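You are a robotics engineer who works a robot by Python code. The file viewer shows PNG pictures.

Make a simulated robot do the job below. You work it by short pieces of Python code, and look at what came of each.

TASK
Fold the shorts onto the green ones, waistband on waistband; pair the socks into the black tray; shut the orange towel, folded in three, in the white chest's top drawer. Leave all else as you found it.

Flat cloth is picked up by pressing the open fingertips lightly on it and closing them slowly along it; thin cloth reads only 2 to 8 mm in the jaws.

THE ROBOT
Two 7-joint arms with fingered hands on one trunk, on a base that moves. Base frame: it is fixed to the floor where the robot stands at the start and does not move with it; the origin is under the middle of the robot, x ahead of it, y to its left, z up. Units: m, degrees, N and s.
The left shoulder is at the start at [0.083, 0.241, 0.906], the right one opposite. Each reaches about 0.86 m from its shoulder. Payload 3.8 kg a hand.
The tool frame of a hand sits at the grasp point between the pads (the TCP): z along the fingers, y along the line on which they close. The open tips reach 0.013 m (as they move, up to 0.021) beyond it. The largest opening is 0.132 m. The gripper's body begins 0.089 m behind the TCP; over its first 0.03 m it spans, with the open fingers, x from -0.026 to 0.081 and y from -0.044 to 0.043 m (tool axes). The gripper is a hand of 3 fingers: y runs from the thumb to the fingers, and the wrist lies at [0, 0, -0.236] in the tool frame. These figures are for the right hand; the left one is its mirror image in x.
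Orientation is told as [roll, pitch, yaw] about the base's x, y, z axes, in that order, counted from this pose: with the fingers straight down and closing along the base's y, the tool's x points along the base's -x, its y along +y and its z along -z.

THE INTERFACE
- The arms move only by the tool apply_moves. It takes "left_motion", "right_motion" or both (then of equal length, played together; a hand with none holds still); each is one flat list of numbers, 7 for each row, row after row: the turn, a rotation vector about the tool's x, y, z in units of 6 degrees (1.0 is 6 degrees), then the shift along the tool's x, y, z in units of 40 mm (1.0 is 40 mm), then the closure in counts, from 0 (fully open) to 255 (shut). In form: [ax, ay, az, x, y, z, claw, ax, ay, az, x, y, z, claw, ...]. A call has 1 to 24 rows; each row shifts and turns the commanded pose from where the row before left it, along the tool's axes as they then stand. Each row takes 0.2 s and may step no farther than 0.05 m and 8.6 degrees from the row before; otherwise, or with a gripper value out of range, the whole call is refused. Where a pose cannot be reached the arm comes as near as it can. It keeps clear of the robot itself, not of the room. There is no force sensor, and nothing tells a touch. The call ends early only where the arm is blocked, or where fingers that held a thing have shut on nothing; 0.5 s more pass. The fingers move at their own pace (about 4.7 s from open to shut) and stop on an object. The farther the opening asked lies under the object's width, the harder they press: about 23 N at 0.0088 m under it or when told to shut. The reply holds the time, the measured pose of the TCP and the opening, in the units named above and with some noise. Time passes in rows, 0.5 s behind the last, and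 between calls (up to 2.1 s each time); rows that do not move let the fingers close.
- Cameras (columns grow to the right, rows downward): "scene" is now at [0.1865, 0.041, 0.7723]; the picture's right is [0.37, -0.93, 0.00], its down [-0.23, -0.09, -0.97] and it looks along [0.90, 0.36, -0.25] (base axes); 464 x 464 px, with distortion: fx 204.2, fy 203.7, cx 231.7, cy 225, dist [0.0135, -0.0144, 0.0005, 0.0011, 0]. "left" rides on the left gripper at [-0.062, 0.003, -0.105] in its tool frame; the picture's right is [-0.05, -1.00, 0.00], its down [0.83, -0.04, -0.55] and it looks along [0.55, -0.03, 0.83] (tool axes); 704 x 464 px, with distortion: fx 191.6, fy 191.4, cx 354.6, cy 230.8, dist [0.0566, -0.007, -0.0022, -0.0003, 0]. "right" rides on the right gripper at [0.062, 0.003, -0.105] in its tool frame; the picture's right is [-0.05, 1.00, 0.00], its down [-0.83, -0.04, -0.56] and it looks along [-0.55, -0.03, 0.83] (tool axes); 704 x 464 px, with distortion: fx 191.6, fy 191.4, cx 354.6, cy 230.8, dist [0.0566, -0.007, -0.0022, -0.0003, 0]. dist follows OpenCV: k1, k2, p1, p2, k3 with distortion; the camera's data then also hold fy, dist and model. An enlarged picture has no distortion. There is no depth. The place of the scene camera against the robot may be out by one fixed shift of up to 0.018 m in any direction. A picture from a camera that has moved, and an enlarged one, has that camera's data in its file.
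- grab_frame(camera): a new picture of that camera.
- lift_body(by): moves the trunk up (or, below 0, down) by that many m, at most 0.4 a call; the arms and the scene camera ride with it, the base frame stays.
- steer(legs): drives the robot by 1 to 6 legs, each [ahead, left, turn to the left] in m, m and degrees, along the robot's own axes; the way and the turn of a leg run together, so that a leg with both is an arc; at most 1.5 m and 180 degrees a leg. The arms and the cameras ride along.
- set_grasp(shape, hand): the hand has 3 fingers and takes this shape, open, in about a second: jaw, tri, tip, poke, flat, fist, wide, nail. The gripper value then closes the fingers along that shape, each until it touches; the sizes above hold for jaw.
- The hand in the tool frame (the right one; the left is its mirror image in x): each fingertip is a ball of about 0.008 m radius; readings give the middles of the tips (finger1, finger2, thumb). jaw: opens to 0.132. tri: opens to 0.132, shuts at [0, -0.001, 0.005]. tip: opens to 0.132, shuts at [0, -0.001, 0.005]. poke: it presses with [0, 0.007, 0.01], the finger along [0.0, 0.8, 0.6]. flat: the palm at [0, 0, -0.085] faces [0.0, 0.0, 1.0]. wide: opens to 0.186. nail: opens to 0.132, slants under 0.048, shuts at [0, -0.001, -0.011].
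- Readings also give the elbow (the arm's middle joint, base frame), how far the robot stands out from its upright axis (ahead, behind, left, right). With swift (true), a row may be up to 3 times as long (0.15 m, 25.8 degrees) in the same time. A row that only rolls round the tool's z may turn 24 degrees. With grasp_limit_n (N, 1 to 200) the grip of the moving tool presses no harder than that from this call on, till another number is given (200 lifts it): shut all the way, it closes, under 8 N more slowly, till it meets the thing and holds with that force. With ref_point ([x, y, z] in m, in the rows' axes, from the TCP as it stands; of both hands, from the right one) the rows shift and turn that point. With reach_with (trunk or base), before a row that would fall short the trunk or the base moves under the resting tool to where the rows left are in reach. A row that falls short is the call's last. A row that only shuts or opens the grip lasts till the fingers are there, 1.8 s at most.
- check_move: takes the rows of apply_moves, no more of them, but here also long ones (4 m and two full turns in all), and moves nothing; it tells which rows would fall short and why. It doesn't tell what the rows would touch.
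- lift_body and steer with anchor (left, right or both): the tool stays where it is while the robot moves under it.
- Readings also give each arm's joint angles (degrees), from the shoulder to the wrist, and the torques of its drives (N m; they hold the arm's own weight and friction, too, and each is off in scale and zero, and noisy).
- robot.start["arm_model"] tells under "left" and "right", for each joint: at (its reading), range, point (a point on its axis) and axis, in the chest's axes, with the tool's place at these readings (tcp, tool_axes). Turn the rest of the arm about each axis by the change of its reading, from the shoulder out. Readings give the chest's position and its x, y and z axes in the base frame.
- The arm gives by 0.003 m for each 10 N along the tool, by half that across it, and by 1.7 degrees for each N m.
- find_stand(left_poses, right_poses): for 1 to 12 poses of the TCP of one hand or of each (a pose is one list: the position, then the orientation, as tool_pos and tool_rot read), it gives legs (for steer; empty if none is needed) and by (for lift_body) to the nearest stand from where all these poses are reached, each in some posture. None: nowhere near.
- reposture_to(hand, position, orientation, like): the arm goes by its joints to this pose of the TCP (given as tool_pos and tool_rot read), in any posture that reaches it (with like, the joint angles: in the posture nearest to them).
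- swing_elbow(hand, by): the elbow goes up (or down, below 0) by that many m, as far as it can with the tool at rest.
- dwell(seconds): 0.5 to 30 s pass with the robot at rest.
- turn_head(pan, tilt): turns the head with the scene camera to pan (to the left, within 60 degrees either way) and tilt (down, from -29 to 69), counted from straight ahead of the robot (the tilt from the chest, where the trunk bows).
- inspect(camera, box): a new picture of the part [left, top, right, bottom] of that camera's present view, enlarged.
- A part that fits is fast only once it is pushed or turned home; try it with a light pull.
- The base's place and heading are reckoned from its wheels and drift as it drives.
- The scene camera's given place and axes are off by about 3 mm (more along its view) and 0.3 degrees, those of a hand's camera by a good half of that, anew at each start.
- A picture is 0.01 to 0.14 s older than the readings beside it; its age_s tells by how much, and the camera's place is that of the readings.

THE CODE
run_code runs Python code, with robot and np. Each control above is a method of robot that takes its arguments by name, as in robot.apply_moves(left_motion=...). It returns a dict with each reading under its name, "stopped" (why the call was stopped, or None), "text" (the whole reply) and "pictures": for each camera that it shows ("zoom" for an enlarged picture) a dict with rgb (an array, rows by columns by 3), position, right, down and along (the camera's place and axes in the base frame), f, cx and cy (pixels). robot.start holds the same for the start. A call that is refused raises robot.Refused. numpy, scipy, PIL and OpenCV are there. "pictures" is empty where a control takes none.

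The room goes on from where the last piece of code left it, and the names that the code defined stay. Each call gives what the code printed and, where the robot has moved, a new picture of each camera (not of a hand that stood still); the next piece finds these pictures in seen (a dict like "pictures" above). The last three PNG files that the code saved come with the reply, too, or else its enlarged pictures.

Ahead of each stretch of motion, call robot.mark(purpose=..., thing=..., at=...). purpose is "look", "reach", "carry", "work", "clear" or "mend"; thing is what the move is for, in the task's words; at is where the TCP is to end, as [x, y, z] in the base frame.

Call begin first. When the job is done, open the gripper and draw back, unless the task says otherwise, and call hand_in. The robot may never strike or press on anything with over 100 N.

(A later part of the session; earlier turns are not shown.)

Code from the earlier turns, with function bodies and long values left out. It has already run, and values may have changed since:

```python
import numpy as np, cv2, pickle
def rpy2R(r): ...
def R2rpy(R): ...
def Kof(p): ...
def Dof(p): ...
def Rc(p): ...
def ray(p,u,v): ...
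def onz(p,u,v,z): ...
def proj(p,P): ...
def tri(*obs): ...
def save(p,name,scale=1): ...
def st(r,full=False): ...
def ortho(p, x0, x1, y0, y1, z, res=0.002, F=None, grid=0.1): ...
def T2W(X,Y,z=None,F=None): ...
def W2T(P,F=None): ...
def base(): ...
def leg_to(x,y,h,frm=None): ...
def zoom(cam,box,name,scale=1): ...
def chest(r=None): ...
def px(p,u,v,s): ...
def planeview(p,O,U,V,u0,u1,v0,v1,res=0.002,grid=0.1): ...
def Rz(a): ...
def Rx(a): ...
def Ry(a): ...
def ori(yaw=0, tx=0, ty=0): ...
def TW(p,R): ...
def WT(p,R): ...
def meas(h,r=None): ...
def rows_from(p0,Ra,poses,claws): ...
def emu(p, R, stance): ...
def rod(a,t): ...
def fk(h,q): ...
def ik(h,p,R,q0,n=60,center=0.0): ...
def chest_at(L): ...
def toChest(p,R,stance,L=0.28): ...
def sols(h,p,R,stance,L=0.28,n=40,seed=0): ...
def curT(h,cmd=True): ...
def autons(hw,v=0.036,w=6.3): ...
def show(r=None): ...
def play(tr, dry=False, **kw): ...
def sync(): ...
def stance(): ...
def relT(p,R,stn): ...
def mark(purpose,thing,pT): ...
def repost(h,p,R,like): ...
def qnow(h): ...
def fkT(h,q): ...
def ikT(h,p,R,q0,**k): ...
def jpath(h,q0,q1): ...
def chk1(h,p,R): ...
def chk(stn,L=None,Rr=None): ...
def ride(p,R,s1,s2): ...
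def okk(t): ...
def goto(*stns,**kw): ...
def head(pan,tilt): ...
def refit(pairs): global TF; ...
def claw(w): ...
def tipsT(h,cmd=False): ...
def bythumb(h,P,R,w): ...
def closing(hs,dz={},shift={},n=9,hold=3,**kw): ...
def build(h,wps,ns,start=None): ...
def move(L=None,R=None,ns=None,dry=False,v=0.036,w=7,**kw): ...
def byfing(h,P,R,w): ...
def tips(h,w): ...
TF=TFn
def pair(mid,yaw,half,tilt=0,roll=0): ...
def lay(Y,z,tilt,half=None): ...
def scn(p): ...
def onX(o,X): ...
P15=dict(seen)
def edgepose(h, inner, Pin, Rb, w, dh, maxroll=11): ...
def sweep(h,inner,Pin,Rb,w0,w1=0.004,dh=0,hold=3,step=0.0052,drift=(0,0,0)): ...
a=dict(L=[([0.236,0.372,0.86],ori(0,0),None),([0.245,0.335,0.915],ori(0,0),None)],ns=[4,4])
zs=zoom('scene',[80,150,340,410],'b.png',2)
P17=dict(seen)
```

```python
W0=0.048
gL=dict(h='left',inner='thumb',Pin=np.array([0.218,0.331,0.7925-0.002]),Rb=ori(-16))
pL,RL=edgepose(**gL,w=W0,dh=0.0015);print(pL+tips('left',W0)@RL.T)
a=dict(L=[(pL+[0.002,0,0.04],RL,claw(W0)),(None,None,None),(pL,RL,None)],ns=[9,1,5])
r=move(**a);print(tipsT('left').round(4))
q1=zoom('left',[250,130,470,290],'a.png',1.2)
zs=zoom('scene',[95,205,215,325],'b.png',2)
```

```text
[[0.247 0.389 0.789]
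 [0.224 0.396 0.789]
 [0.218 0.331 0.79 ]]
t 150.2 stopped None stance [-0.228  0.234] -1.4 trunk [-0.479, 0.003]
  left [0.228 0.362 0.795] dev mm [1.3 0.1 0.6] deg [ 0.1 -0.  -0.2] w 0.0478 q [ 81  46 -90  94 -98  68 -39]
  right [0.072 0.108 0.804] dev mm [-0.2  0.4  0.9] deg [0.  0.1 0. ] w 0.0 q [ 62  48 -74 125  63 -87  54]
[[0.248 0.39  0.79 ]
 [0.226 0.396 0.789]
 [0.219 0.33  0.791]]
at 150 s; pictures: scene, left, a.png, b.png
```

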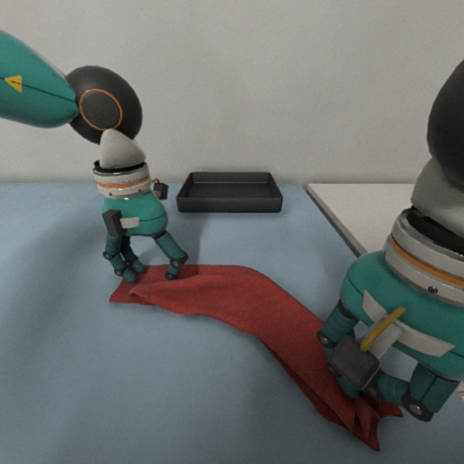

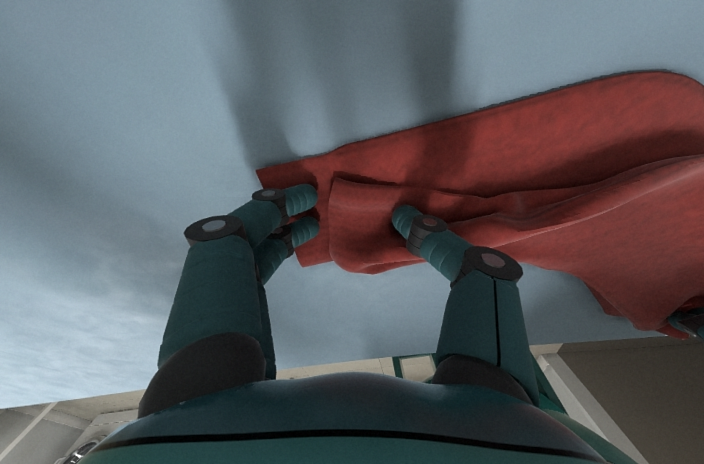

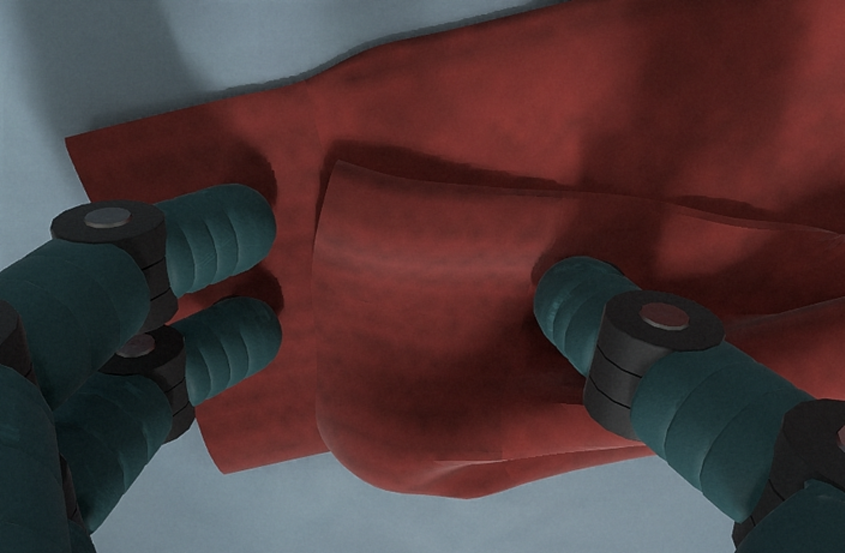

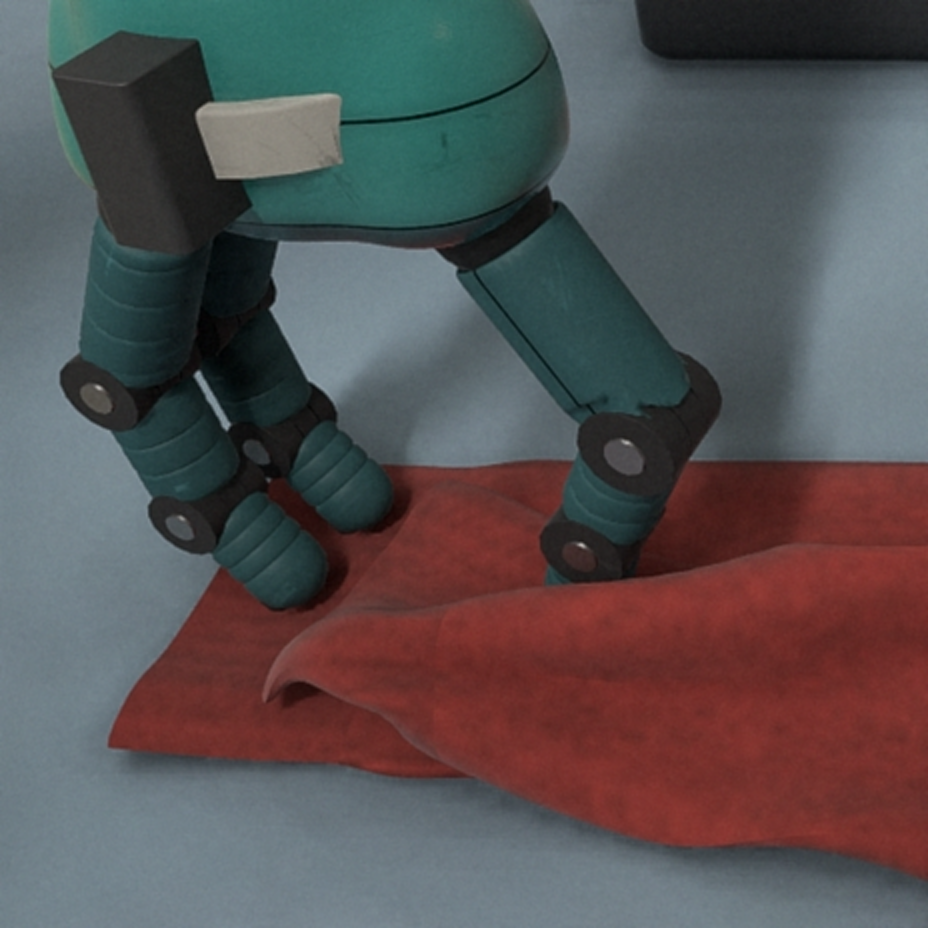

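```python
r=play({'left':sweep(**gL,w0=W0,dh=0.0002)});print(tipsT('left').round(4))
q1=zoom('left',[250,130,470,290],'a.png',1.2)
zs=zoom('scene',[95,205,215,325],'b.png',2)
```

```text
t 152.9 stopped None stance [-0.228  0.234] -1.4 trunk [-0.479, 0.003]
  left [0.221 0.337 0.794] dev mm [ 1.1 -0.3  1.1] deg [-0.  -0.1 -0.3] w 0.0095 q [  83   40  -92   93 -102   72  -32]
  right [0.072 0.108 0.803] dev mm [-0.4  0.5  0.5] deg [-0.   0.2  0. ] w 0.0 q [ 62  48 -74 125  63 -87  54]
[[0.235 0.343 0.792]
 [0.213 0.349 0.791]
 [0.219 0.331 0.794]]
at 153 s; pictures: scene, left, a.png, b.png
```

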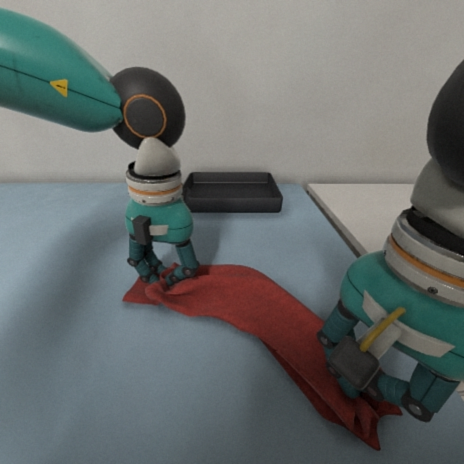

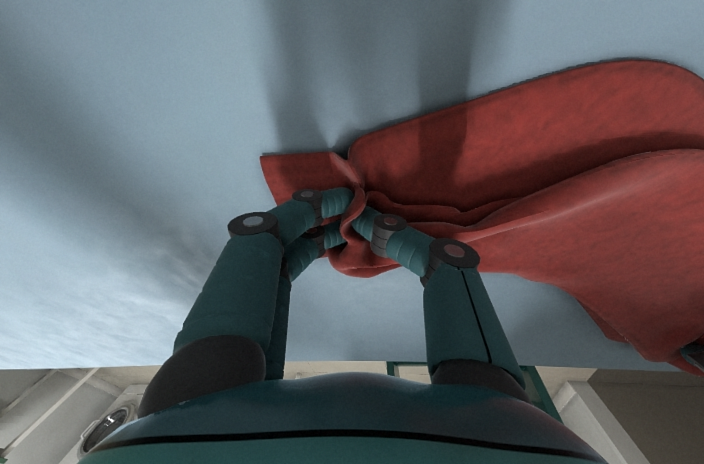

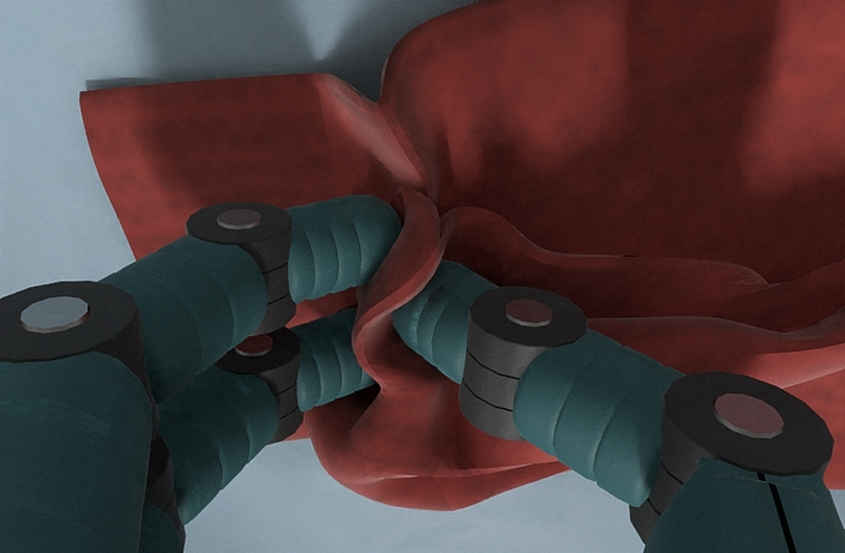

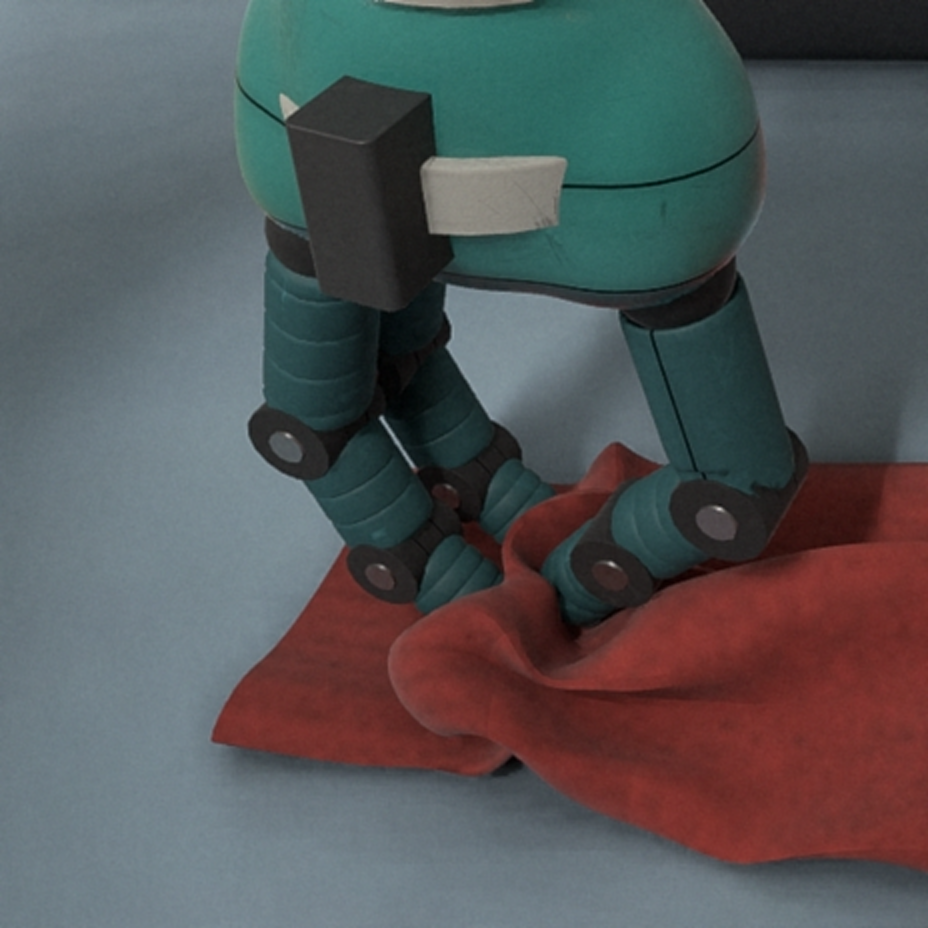

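```python
def unsweep(h,inner,Pin,Rb,w1,dh=0,step=0.0052):
    n=int(np.ceil((w1-0.012)/step));ws=np.r_[0.012,0.012,np.linspace(0.012,w1,n+1)[1:]]
    return [edgepose(h,inner,Pin,Rb,w,dh) for w in ws],[claw(w+0.002) for w in ws]
ps,cs=unsweep(**gL,w1=0.046,dh=0.0002)
p2,R2=curT('right')
tr={'left':(ps,cs),'right':([(p2,R2)]*len(ps),cs)}
r=play(tr)
p1,R1=curT('left')
Rh=ori(62)
a=dict(L=[(p1+[0,0,0.05],None,None),([0.235,0.27,0.90],ori(30),claw(0.045)),([0.215,0.20,0.90],Rh,None)],R=[(p2+[0,0,0.05],None,None),([0.10,0.0,0.92],ori(-35),None),([0.12,-0.06,0.95],ori(-20),None)],ns=[4,6,5])
move(**a,dry=True)
r=move(**a)
P18={c:robot.grab_frame(camera=c)['pictures'][c] for c in('left','right','scene')}
save(np.hstack([ortho(P18[c],0.0,0.33,0.03,0.45,0.786,0.0007,F=TF,grid=0.05) for c in('left','right')]),'c.png')
zs=zoom('scene',[90,150,420,464],'a.png',2)
```

```text
t 155.2 stopped None stance [-0.228  0.234] -1.4 trunk [-0.479, 0.003]
  left [0.228 0.361 0.795] dev mm [ 0.8 -0.3  0.3] deg [-0.1 -0.2 -0.4] w 0.053 q [ 81  46 -90  94 -99  68 -38]
  right [0.072 0.108 0.804] dev mm [-0.2  0.3  0.8] deg [ 0.   0.1 -0.1] w 0.0485 q [ 62  48 -74 125  63 -87  54]
rows [4, 6, 5]
every row is in reach
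t 159.2 stopped None stance [-0.228  0.234] -1.4 trunk [-0.479, 0.003]
  left [0.215 0.2   0.9  ] dev mm [ 0.4  0.4 -0.1] deg [-0.  -0.1 -0.2] w 0.0456 q [ 95  28 -84  86 -89  79  50]
  right [ 0.121 -0.06   0.951] dev mm [ 0.8 -0.1  0.8] deg [ 0.3 -0.1 -0.2] w 0.0486 q [ 67  84 -58 127  92 -85 -12]
at 159 s; pictures: scene, right, left, c.png, a.png
```

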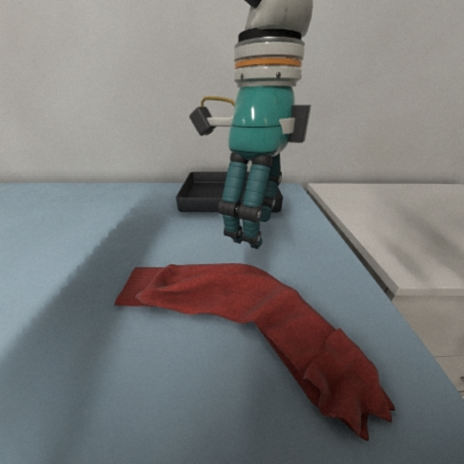

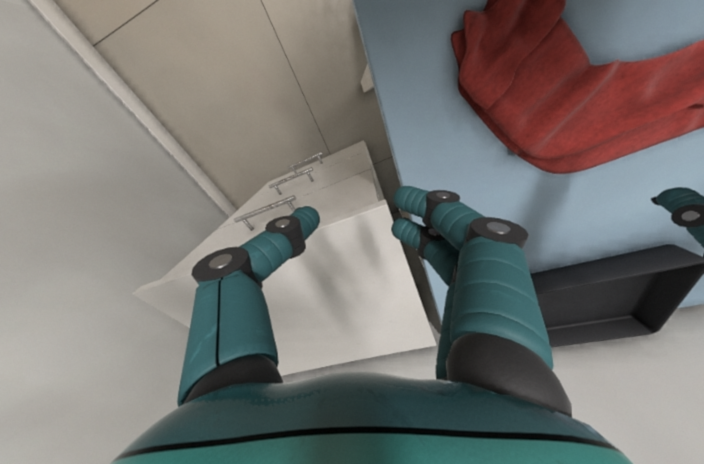

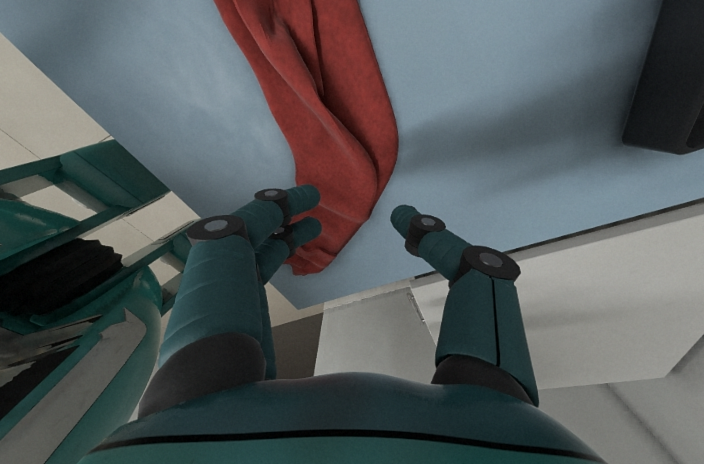

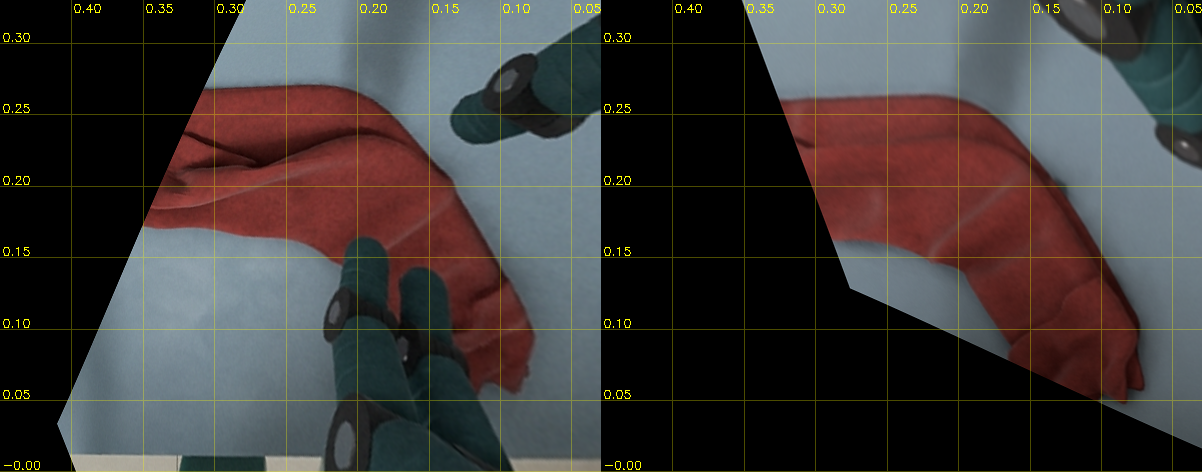

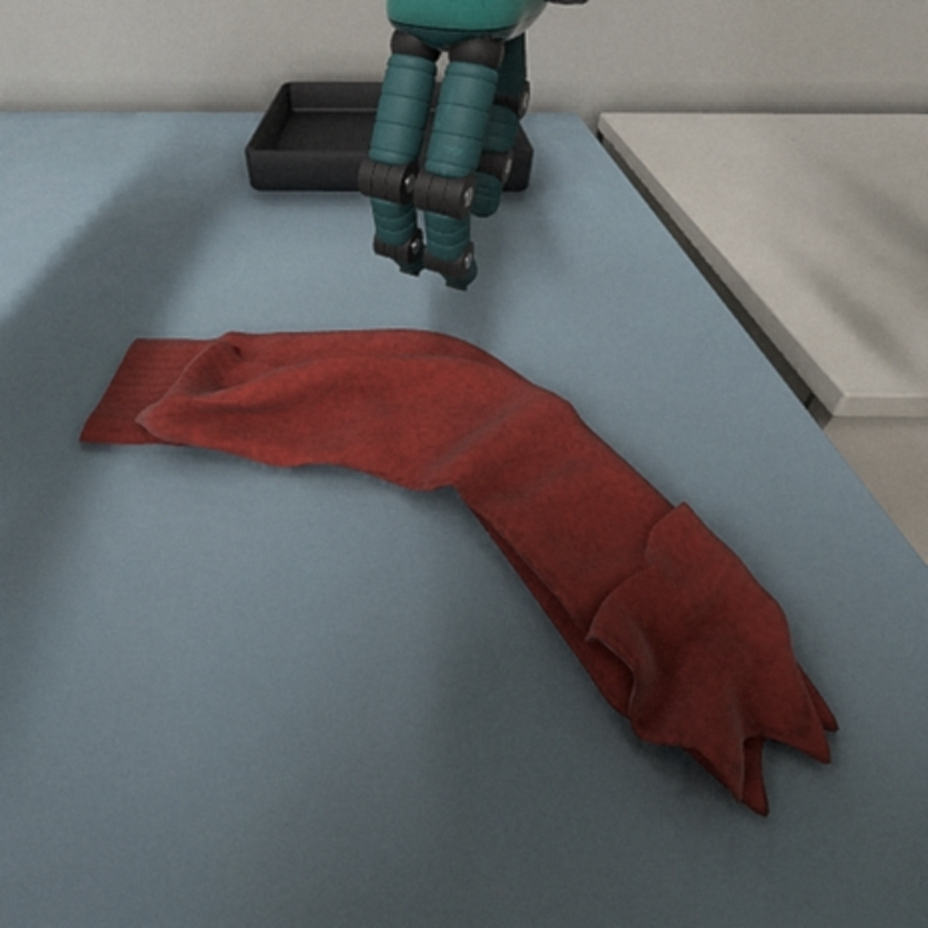

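```python
W0=0.04
gL=dict(h='left',inner='fingers',Pin=np.array([0.195,0.214,0.7935]),Rb=ori(72))
pL,RL=edgepose(**gL,w=W0,dh=0.0005);print(pL+tips('left',W0)@RL.T)
r=move(L=[(pL+[0,0,0.03],RL,claw(W0)),(pL,RL,None)],ns=[4,4]);print(tipsT('left').round(4))
q1=zoom('left',[250,130,470,290],'a.png',1.2)
r=play({'left':sweep(**gL,w0=W0,dh=0.0005)});print(tipsT('left').round(4))
q1=zoom('left',[250,130,470,290],'b.png',1.2)
```

```text
[[0.199 0.225 0.793]
 [0.191 0.203 0.793]
 [0.247 0.197 0.793]]
t 161.2 stopped None stance [-0.228  0.234] -1.4 trunk [-0.479, 0.003]
  left [0.222 0.206 0.797] dev mm [ 0.8  0.5 -0.6] deg [-0.2 -0.2 -0.3] w 0.0406 q [ 86  22 -89  76 -94  72  55]
  right [ 0.12  -0.06   0.951] dev mm [0.5 0.1 0.6] deg [ 0.3 -0.1 -0.3] w 0.0486 q [ 67  84 -58 127  92 -85 -12]
[[0.199 0.226 0.793]
 [0.192 0.204 0.792]
 [0.249 0.197 0.792]]
t 163.6 stopped None stance [-0.228  0.234] -1.4 trunk [-0.479, 0.003]
  left [0.201 0.212 0.795] dev mm [ 0.6  0.3 -0. ] deg [-0.  -0.1 -0.3] w 0.0065 q [ 86  20 -88  73 -89  77  52]
  right [ 0.12  -0.06   0.951] dev mm [0.5 0.2 0.6] deg [ 0.3 -0.1 -0.3] w 0.0486 q [ 67  84 -58 127  92 -85 -12]
[[0.198 0.226 0.792]
 [0.191 0.204 0.793]
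 [0.206 0.211 0.795]]
at 164 s; pictures: scene, left, a.png, b.png
```

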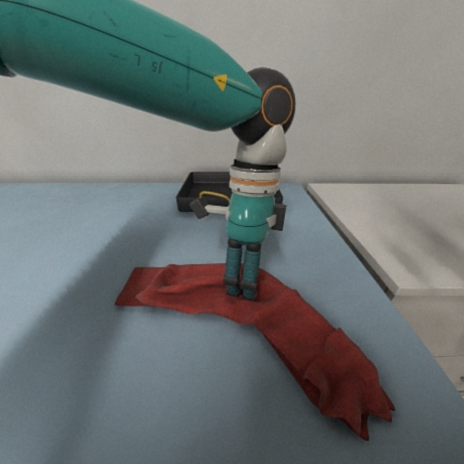

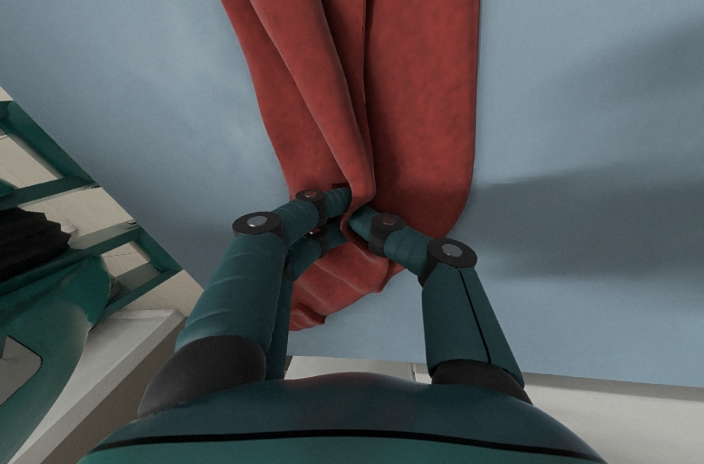

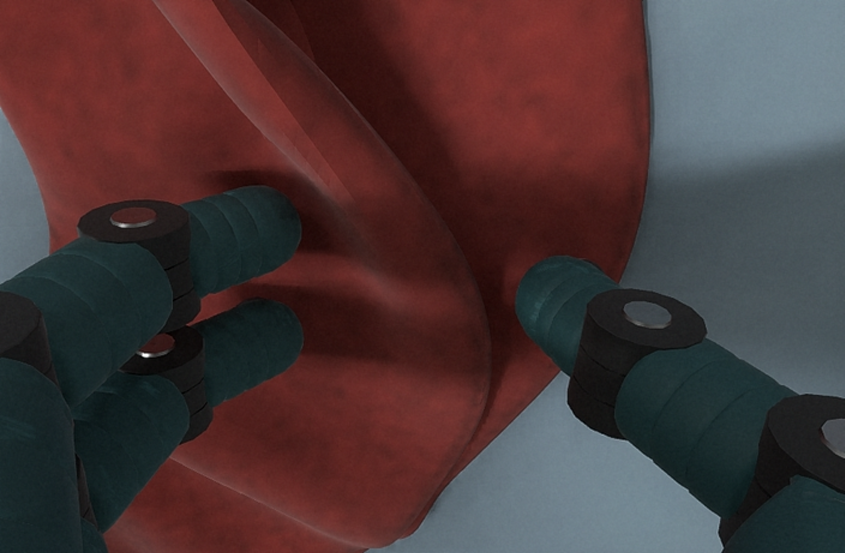

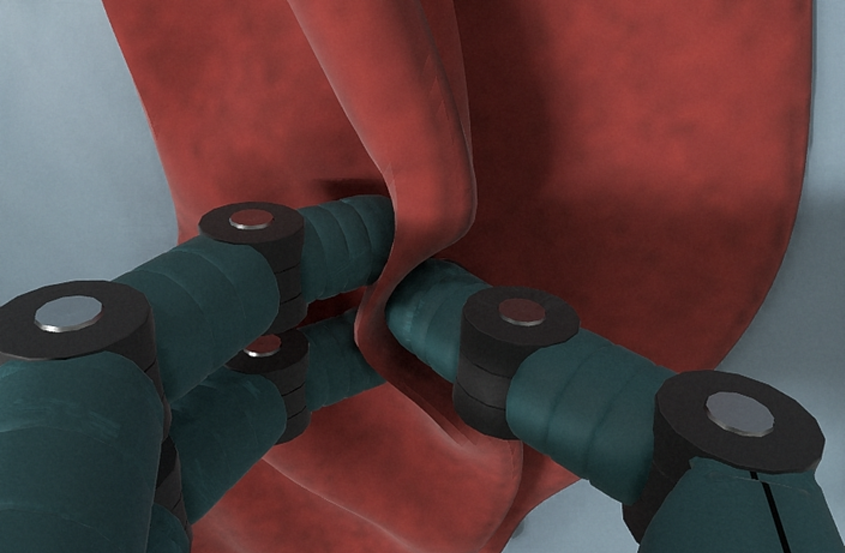

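```python
p1,R1=curT('left');sh=np.array([0.040,0.024,0])
r=move(L=[(p1+0.4*sh+[0,0,0.014],None,None),(p1+sh+[0.002,0,0.010],None,None),(p1+sh+[0,0,0.004],None,None)],ns=[3,4,2])
q1=zoom('left',[200,60,520,330],'a.png',1.2)
zs=zoom('scene',[90,150,420,464],'b.png',2)
```

```text
t 165.8 stopped None stance [-0.228  0.234] -1.4 trunk [-0.479, 0.003]
  left [0.241 0.237 0.798] dev mm [ 0.3  0.4 -0.8] deg [-0.   0.  -0.3] w 0.006 q [ 86  21 -87  65 -87  78  43]
  right [ 0.12  -0.06   0.951] dev mm [0.5 0.1 0.6] deg [ 0.3 -0.1 -0.3] w 0.0486 q [ 67  84 -58 127  92 -85 -12]
at 166 s; pictures: scene, left, a.png, b.png
```

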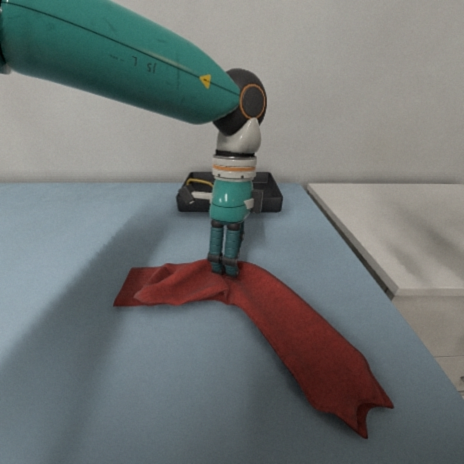

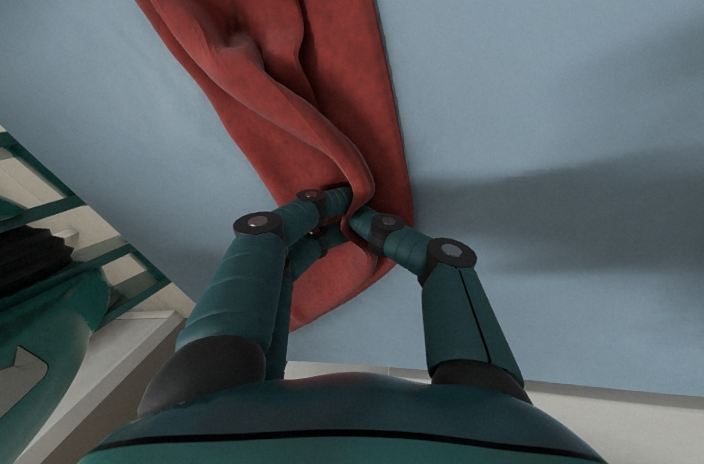

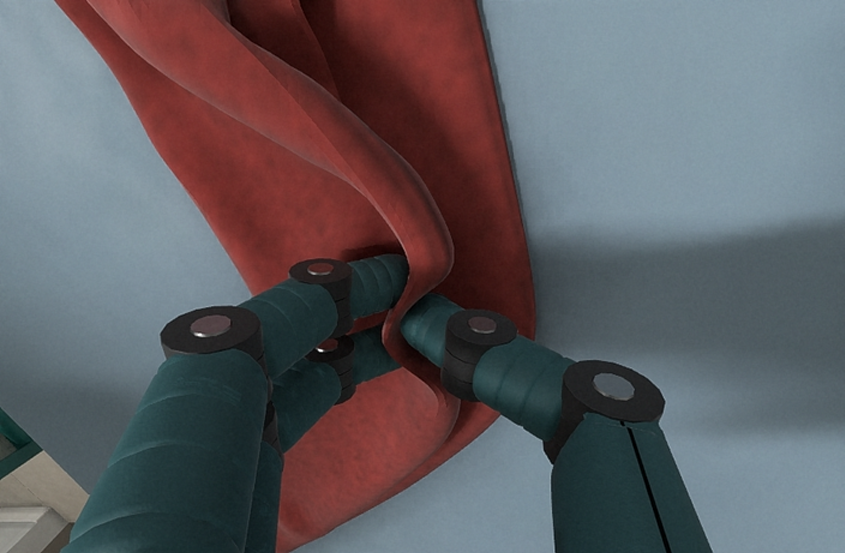

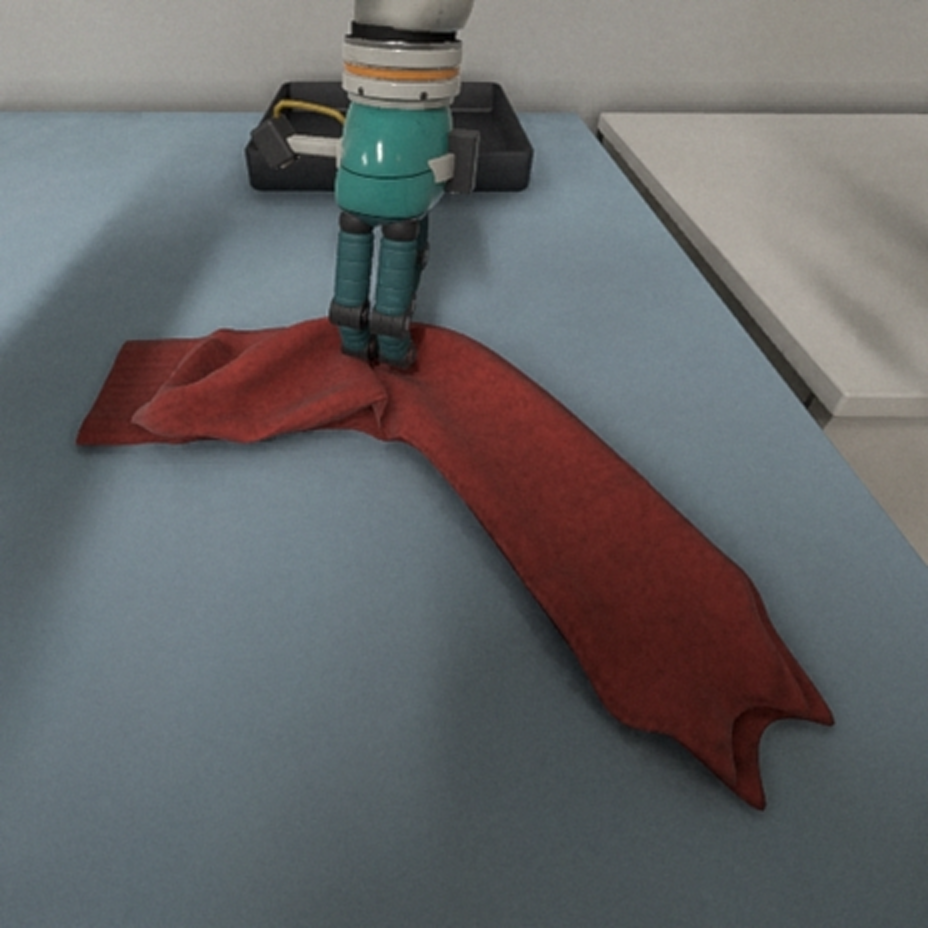

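```python
p1,R1=curT('left');u=R1[:,1]
Rg=ori(-28);W0=0.06;cen=np.array([0.222,0.218,0.0])
a=dict(L=[(p1+[0,0,0.001],None,claw(0.016)),(p1-0.014*u+[0,0,0.002],None,claw(0.044)),(p1-0.014*u+[0,0,0.045],None,claw(0.055)),([0.222,0.218,0.86],ori(20),claw(W0)),([0.222,0.218,0.85],Rg,None)],ns=[2,6,3,7,7])
move(**a,dry=True)
r=move(**a)
P19={c:robot.grab_frame(camera=c)['pictures'][c] for c in('left','right','scene')}
save(np.hstack([ortho(P19[c],0.0,0.33,0.03,0.45,0.786,0.0007,F=TF,grid=0.05) for c in('left','right')]),'c.png')
zs=zoom('scene',[90,150,420,464],'a.png',2)
```

```text
rows [2, 6, 3, 7, 7]
every row is in reach
t 172.1 stopped None stance [-0.228  0.234] -1.4 trunk [-0.479, 0.003]
  left [0.223 0.218 0.85 ] dev mm [ 0.5  0.5 -0.3] deg [ 0.1  0.  -0.4] w 0.0585 q [ 90  28 -86  84 -93  76 -42]
  right [ 0.12  -0.06   0.951] dev mm [0.5 0.2 0.6] deg [ 0.3 -0.1 -0.3] w 0.0486 q [ 67  84 -58 127  92 -85 -12]
at 172 s; pictures: scene, left, c.png, a.png
```

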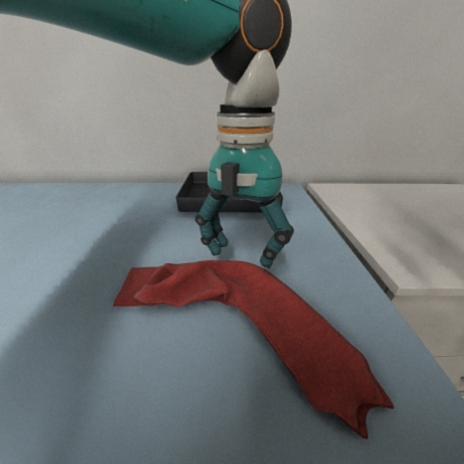

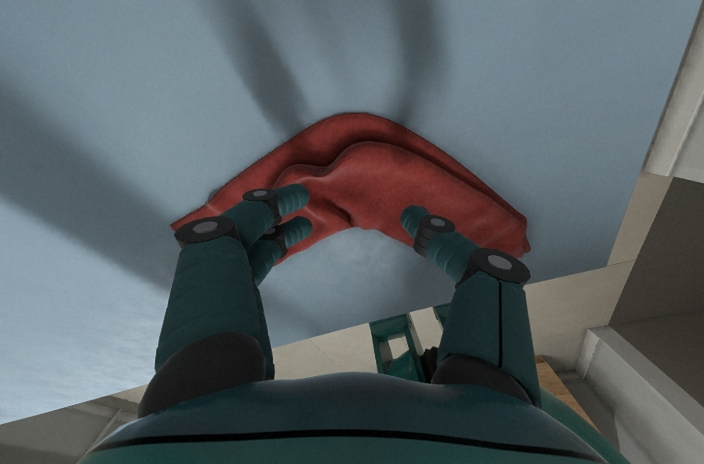

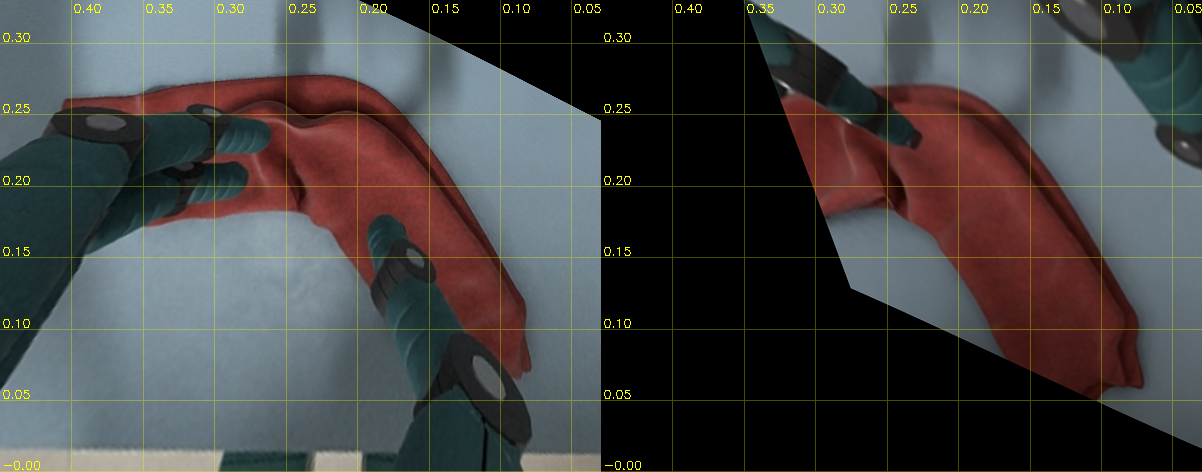

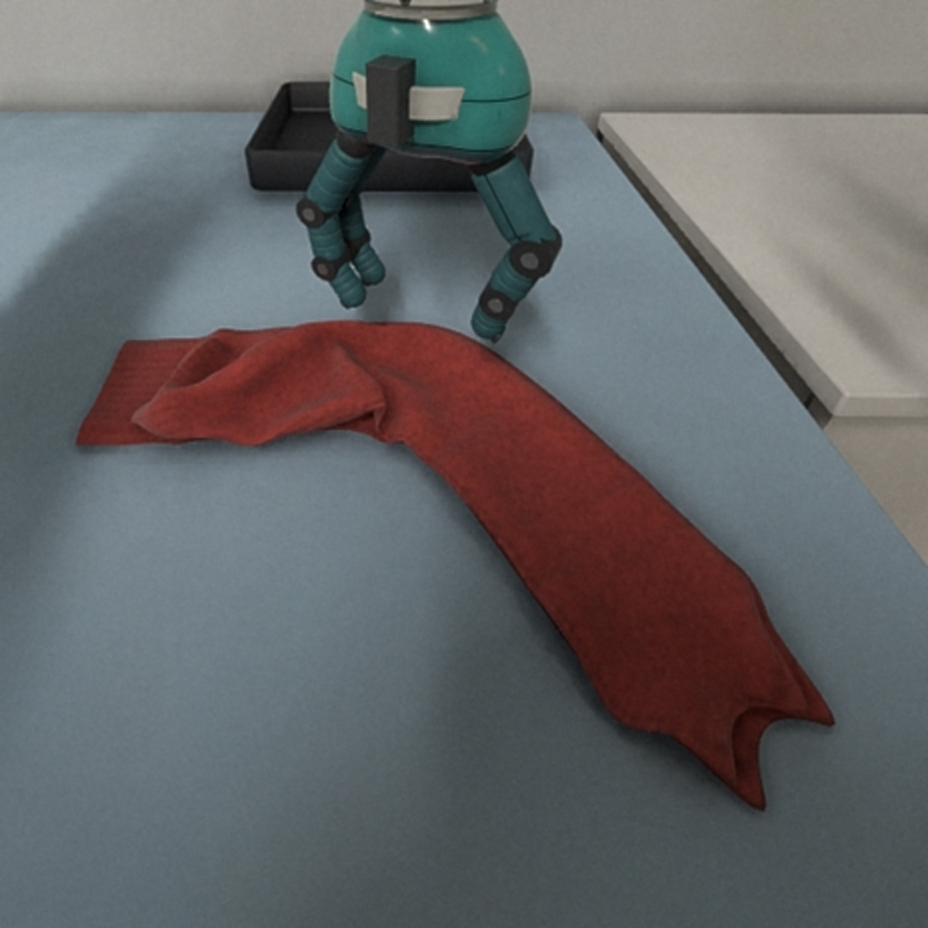

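```python
def midpose(h,Pm,Rb,w,dh=0):
    p,R=edgepose(h,'thumb',[0,0,Pm[2]],Rb,w,dh);t=p+tips(h,w)@R.T;m=(t[:2].mean(0)+t[2])/2
    return p+np.r_[np.array(Pm[:2])-m[:2],0],R
def midsweep(h,Pm,Rb,w0,dh=0,hold=3,step=0.0052):
    n=int(np.ceil((w0-0.004)/step));ws=np.linspace(w0,0.004,n+1)[1:]
    ps=[midpose(h,Pm,Rb,w,dh) for w in ws];cs=[claw(w) if w>=0.012 else 255. for w in ws]
    return ps+[ps[-1]]*hold,cs+[cs[-1]]*hold
Pm=[0.211,0.200,0.7918-0.0035];pL,RL=midpose('left',Pm,Rg,W0);print(pL+tips('left',W0)@RL.T)
mark('reach','the socks',pL)
r=move(L=[(pL+[0,0,0.015],RL,None),(pL,RL,None)],ns=[3,3]);print(tipsT('left').round(4))
mark('work','the socks',pL)
r=play({'left':midsweep('left',Pm,Rg,W0)})
q1=zoom('left',[230,110,490,310],'a.png',1.2)
zs=zoom('scene',[110,170,370,430],'b.png',2)
```

```text
[[0.239 0.228 0.788]
 [0.218 0.239 0.788]
 [0.193 0.166 0.788]]
t 173.8 stopped None stance [-0.228  0.234] -1.4 trunk [-0.479, 0.003]
  left [0.212 0.201 0.796] dev mm [0.8 0.3 2.8] deg [ 0.1 -0.2 -0.1] w 0.0588 q [ 87  22 -89  80 -98  72 -40]
  right [ 0.12 -0.06  0.95] dev mm [0.  0.4 0.1] deg [ 0.3 -0.1 -0.3] w 0.0486 q [ 67  84 -58 127  92 -85 -12]
[[0.24  0.229 0.791]
 [0.218 0.239 0.79 ]
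 [0.194 0.167 0.791]]
t 177.1 stopped None stance [-0.228  0.234] -1.4 trunk [-0.479, 0.003]
  left [0.212 0.2   0.793] dev mm [ 0.7 -0.2  2.7] deg [-0.5 -0.2 -0.1] w 0.0146 q [  88   19  -92   79 -100   74  -37]
  right [ 0.12  -0.059  0.95 ] dev mm [-0.4  0.5  0.3] deg [ 0.3 -0.1 -0.2] w 0.0486 q [ 67  84 -58 127  92 -85 -12]
at 177 s; pictures: scene, left, a.png, b.png
```

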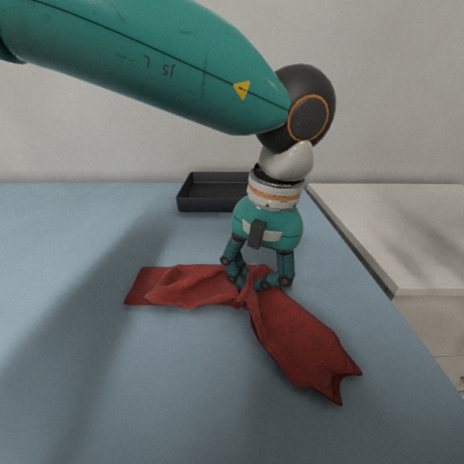

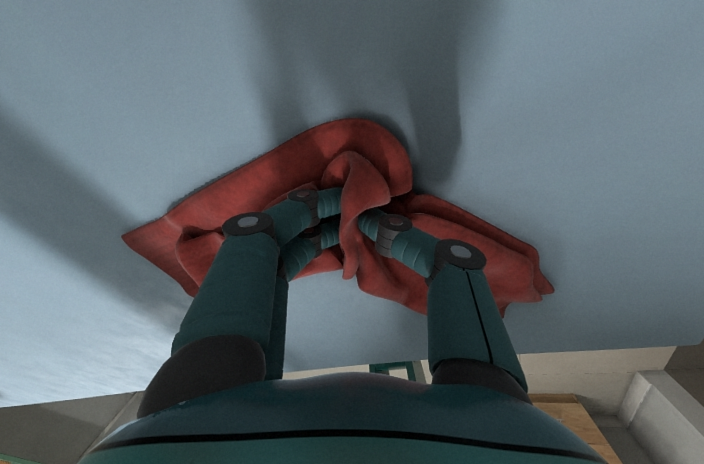

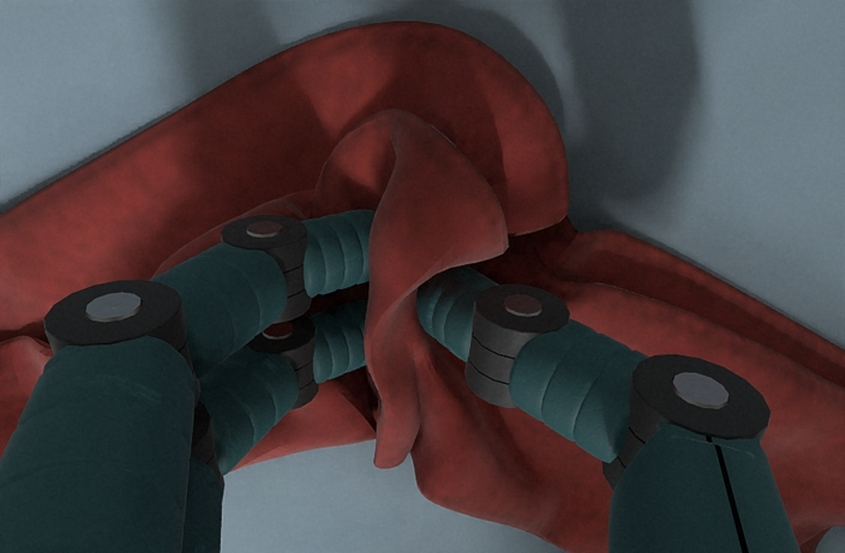

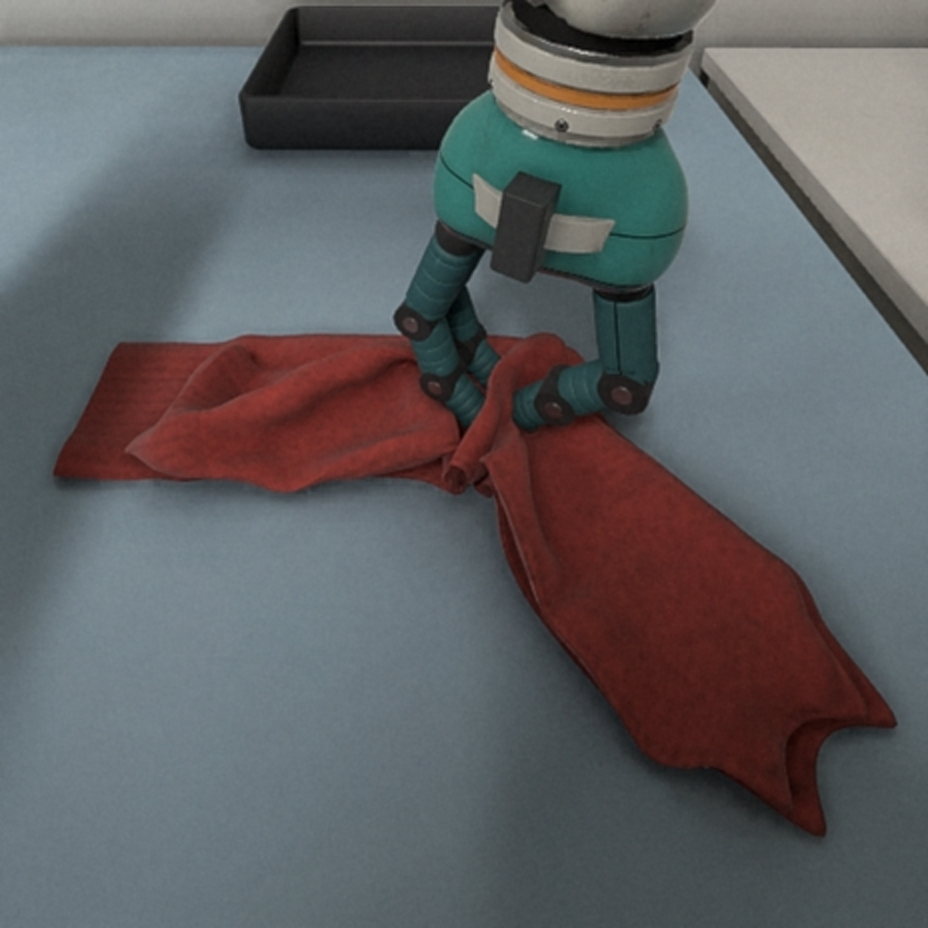

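```python
p1,R1=curT('left')
mark('carry','the socks',[0.57,0.32,0.83])
r=move(L=[(p1+[0,0.003,0.085],ori(-24,5),None)],ns=[6])
zs=zoom('scene',[110,130,370,390],'b.png',2)
```

```text
t 178.8 stopped None stance [-0.228  0.234] -1.4 trunk [-0.479, 0.003]
  left [0.212 0.204 0.876] dev mm [0.7 0.4 0.3] deg [-0.2 -0.2  0. ] w 0.0087 q [ 94  28 -87  92 -96  75 -30]
  right [ 0.12  -0.059  0.95 ] dev mm [0.  0.5 0.4] deg [ 0.3 -0.1 -0.3] w 0.0486 q [ 67  84 -58 127  92 -85 -12]
at 179 s; pictures: scene, left, b.png
```

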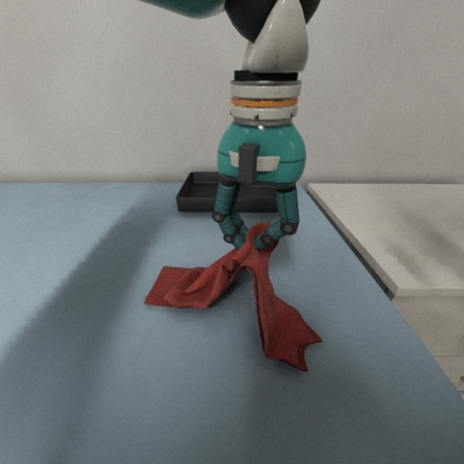

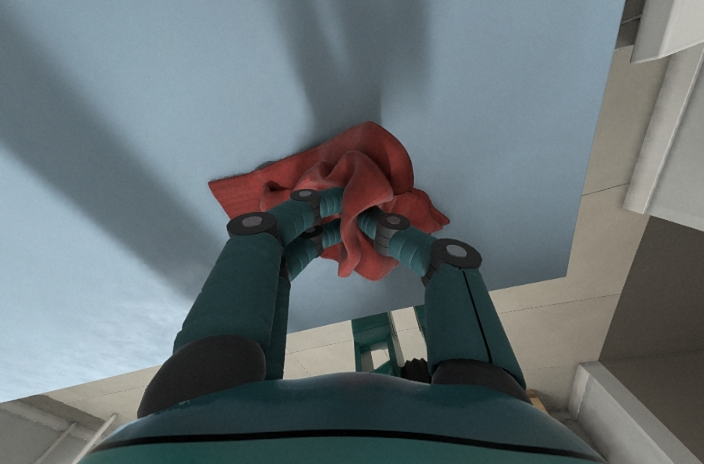

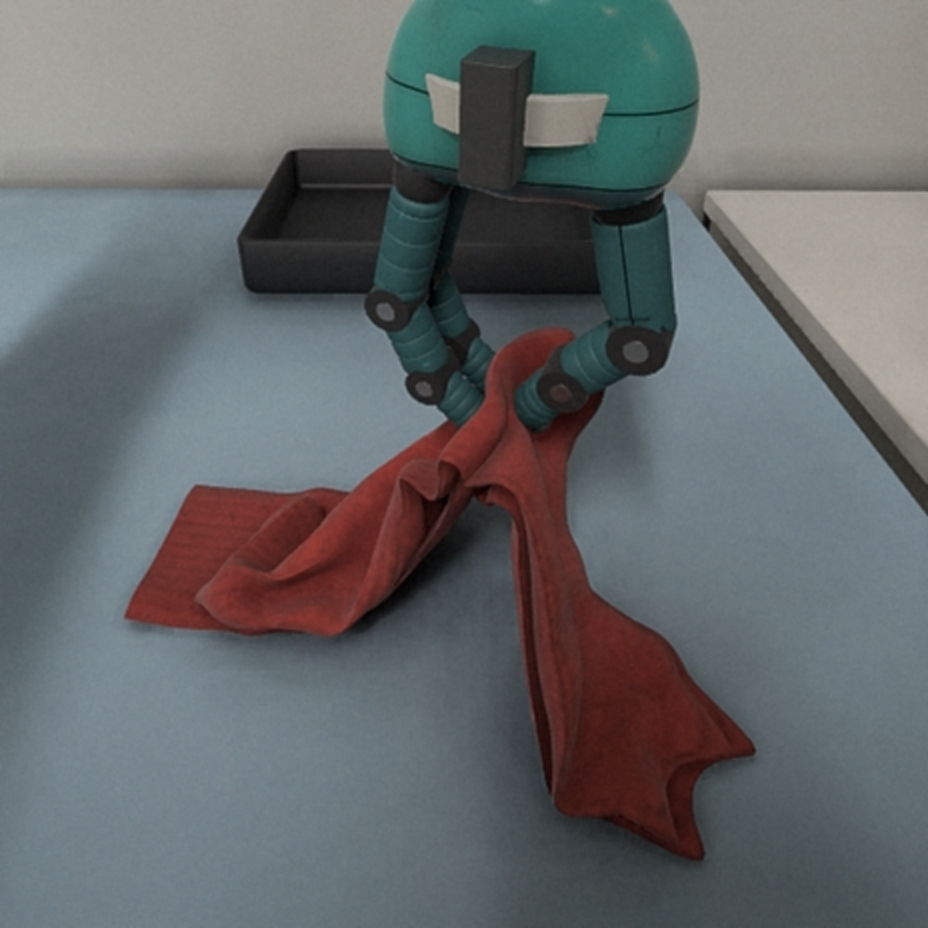

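```python
ps_=scn(P15['scene'])
print('bottom',[W2T(onz(ps_,u,v,0.779)) for u,v in ((179,211.5),(281,211.5))])
print('rim',[W2T(onz(ps_,u,v,0.824)) for u,v in ((177,197),(283,197),(191,172),(271,172))])
print('rim L cam',[W2T(onz(P15['left'],u,v,0.824)) for u,v in ((361,72),(655,80))],[W2T(tri((ps_,177,197),(P15['left'],361,72))[0]),W2T(tri((ps_,283,197),(P15['left'],655,80))[0])])
print('R cam',W2T(onz(P15['right'],553,301,0.824)))
for S6 in ((-0.205,0.12,-15),(-0.205,0.08,-22),(-0.205,0.05,-28)):
  for tx in (30,38):
    L=[([0.57,0.15,1.06],ori(0,tx+5)),([0.57,0.14,0.99],ori(0,tx+3)),([0.57,0.23,0.9],ori(0,tx,-10)),([0.57,0.31,0.825],ori(0,tx,-20))]
    print(S6,tx,chk(S6,L)[:120])
```

```text
bottom [array([0.483, 0.367, 0.779]), array([0.478, 0.083, 0.779])]
rim [array([0.481, 0.366, 0.824]), array([0.476, 0.084, 0.824]), array([0.697, 0.361, 0.824]), array([0.691, 0.077, 0.824])]
rim L cam [array([0.471, 0.375, 0.824]), array([0.468, 0.104, 0.824])] [array([0.473, 0.369, 0.826]), array([0.471, 0.089, 0.82 ])]
R cam [0.668 0.097 0.824]
(-0.205, 0.12, -15) 30 every row is in reach
(-0.205, 0.12, -15) 38 every row is in reach
(-0.205, 0.08, -22) 30 every row is in reach
(-0.205, 0.08, -22) 38 every row is in reach
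(-0.205, 0.05, -28) 30 every row is in reach
(-0.205, 0.05, -28) 38 every row is in reach
at 179 s; pictures: scene
```

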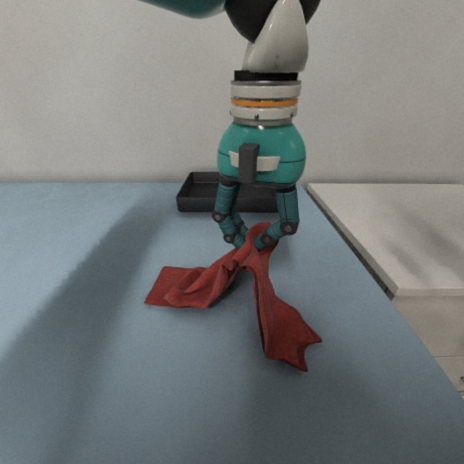

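```python
for tx in (38,45):
    L=[([0.565,0.15,1.06],ori(0,tx+5)),([0.565,0.14,0.99],ori(0,tx+3)),([0.565,0.23,0.9],ori(0,tx,-10)),([0.565,0.32,0.825],ori(0,tx,-20))]
    print(tx,chk(stance(),L)[:160])
S6=(-0.207,0.13,-14)
pl,Rl=relT([0.56,0.16,1.055],ori(0,34),S6);print(pl)
a=dict(L=[([0.22,0.21,1.0],ori(-12,15),None),([0.32,0.28,1.05],ori(0,25),None),(pl,Rl,None)],ns=[6,6,8])
move(**a,dry=True)
```

```text
38 left hand would fall short: row 1, 2, 3, 4 (row 1: the arm is stretched; short by 0.091 m and 10.0 degrees; the last pose is in reach with the trunk moved by -0
45 left hand would fall short: row 1, 2, 3, 4 (row 1: the arm is stretched; short by 0.062 m and 8.0 degrees; the last pose is in reach with the trunk moved by -0.
[0.514 0.431 1.055]
rows [6, 6, 8]
every row is in reach
at 179 s; pictures: scene
```

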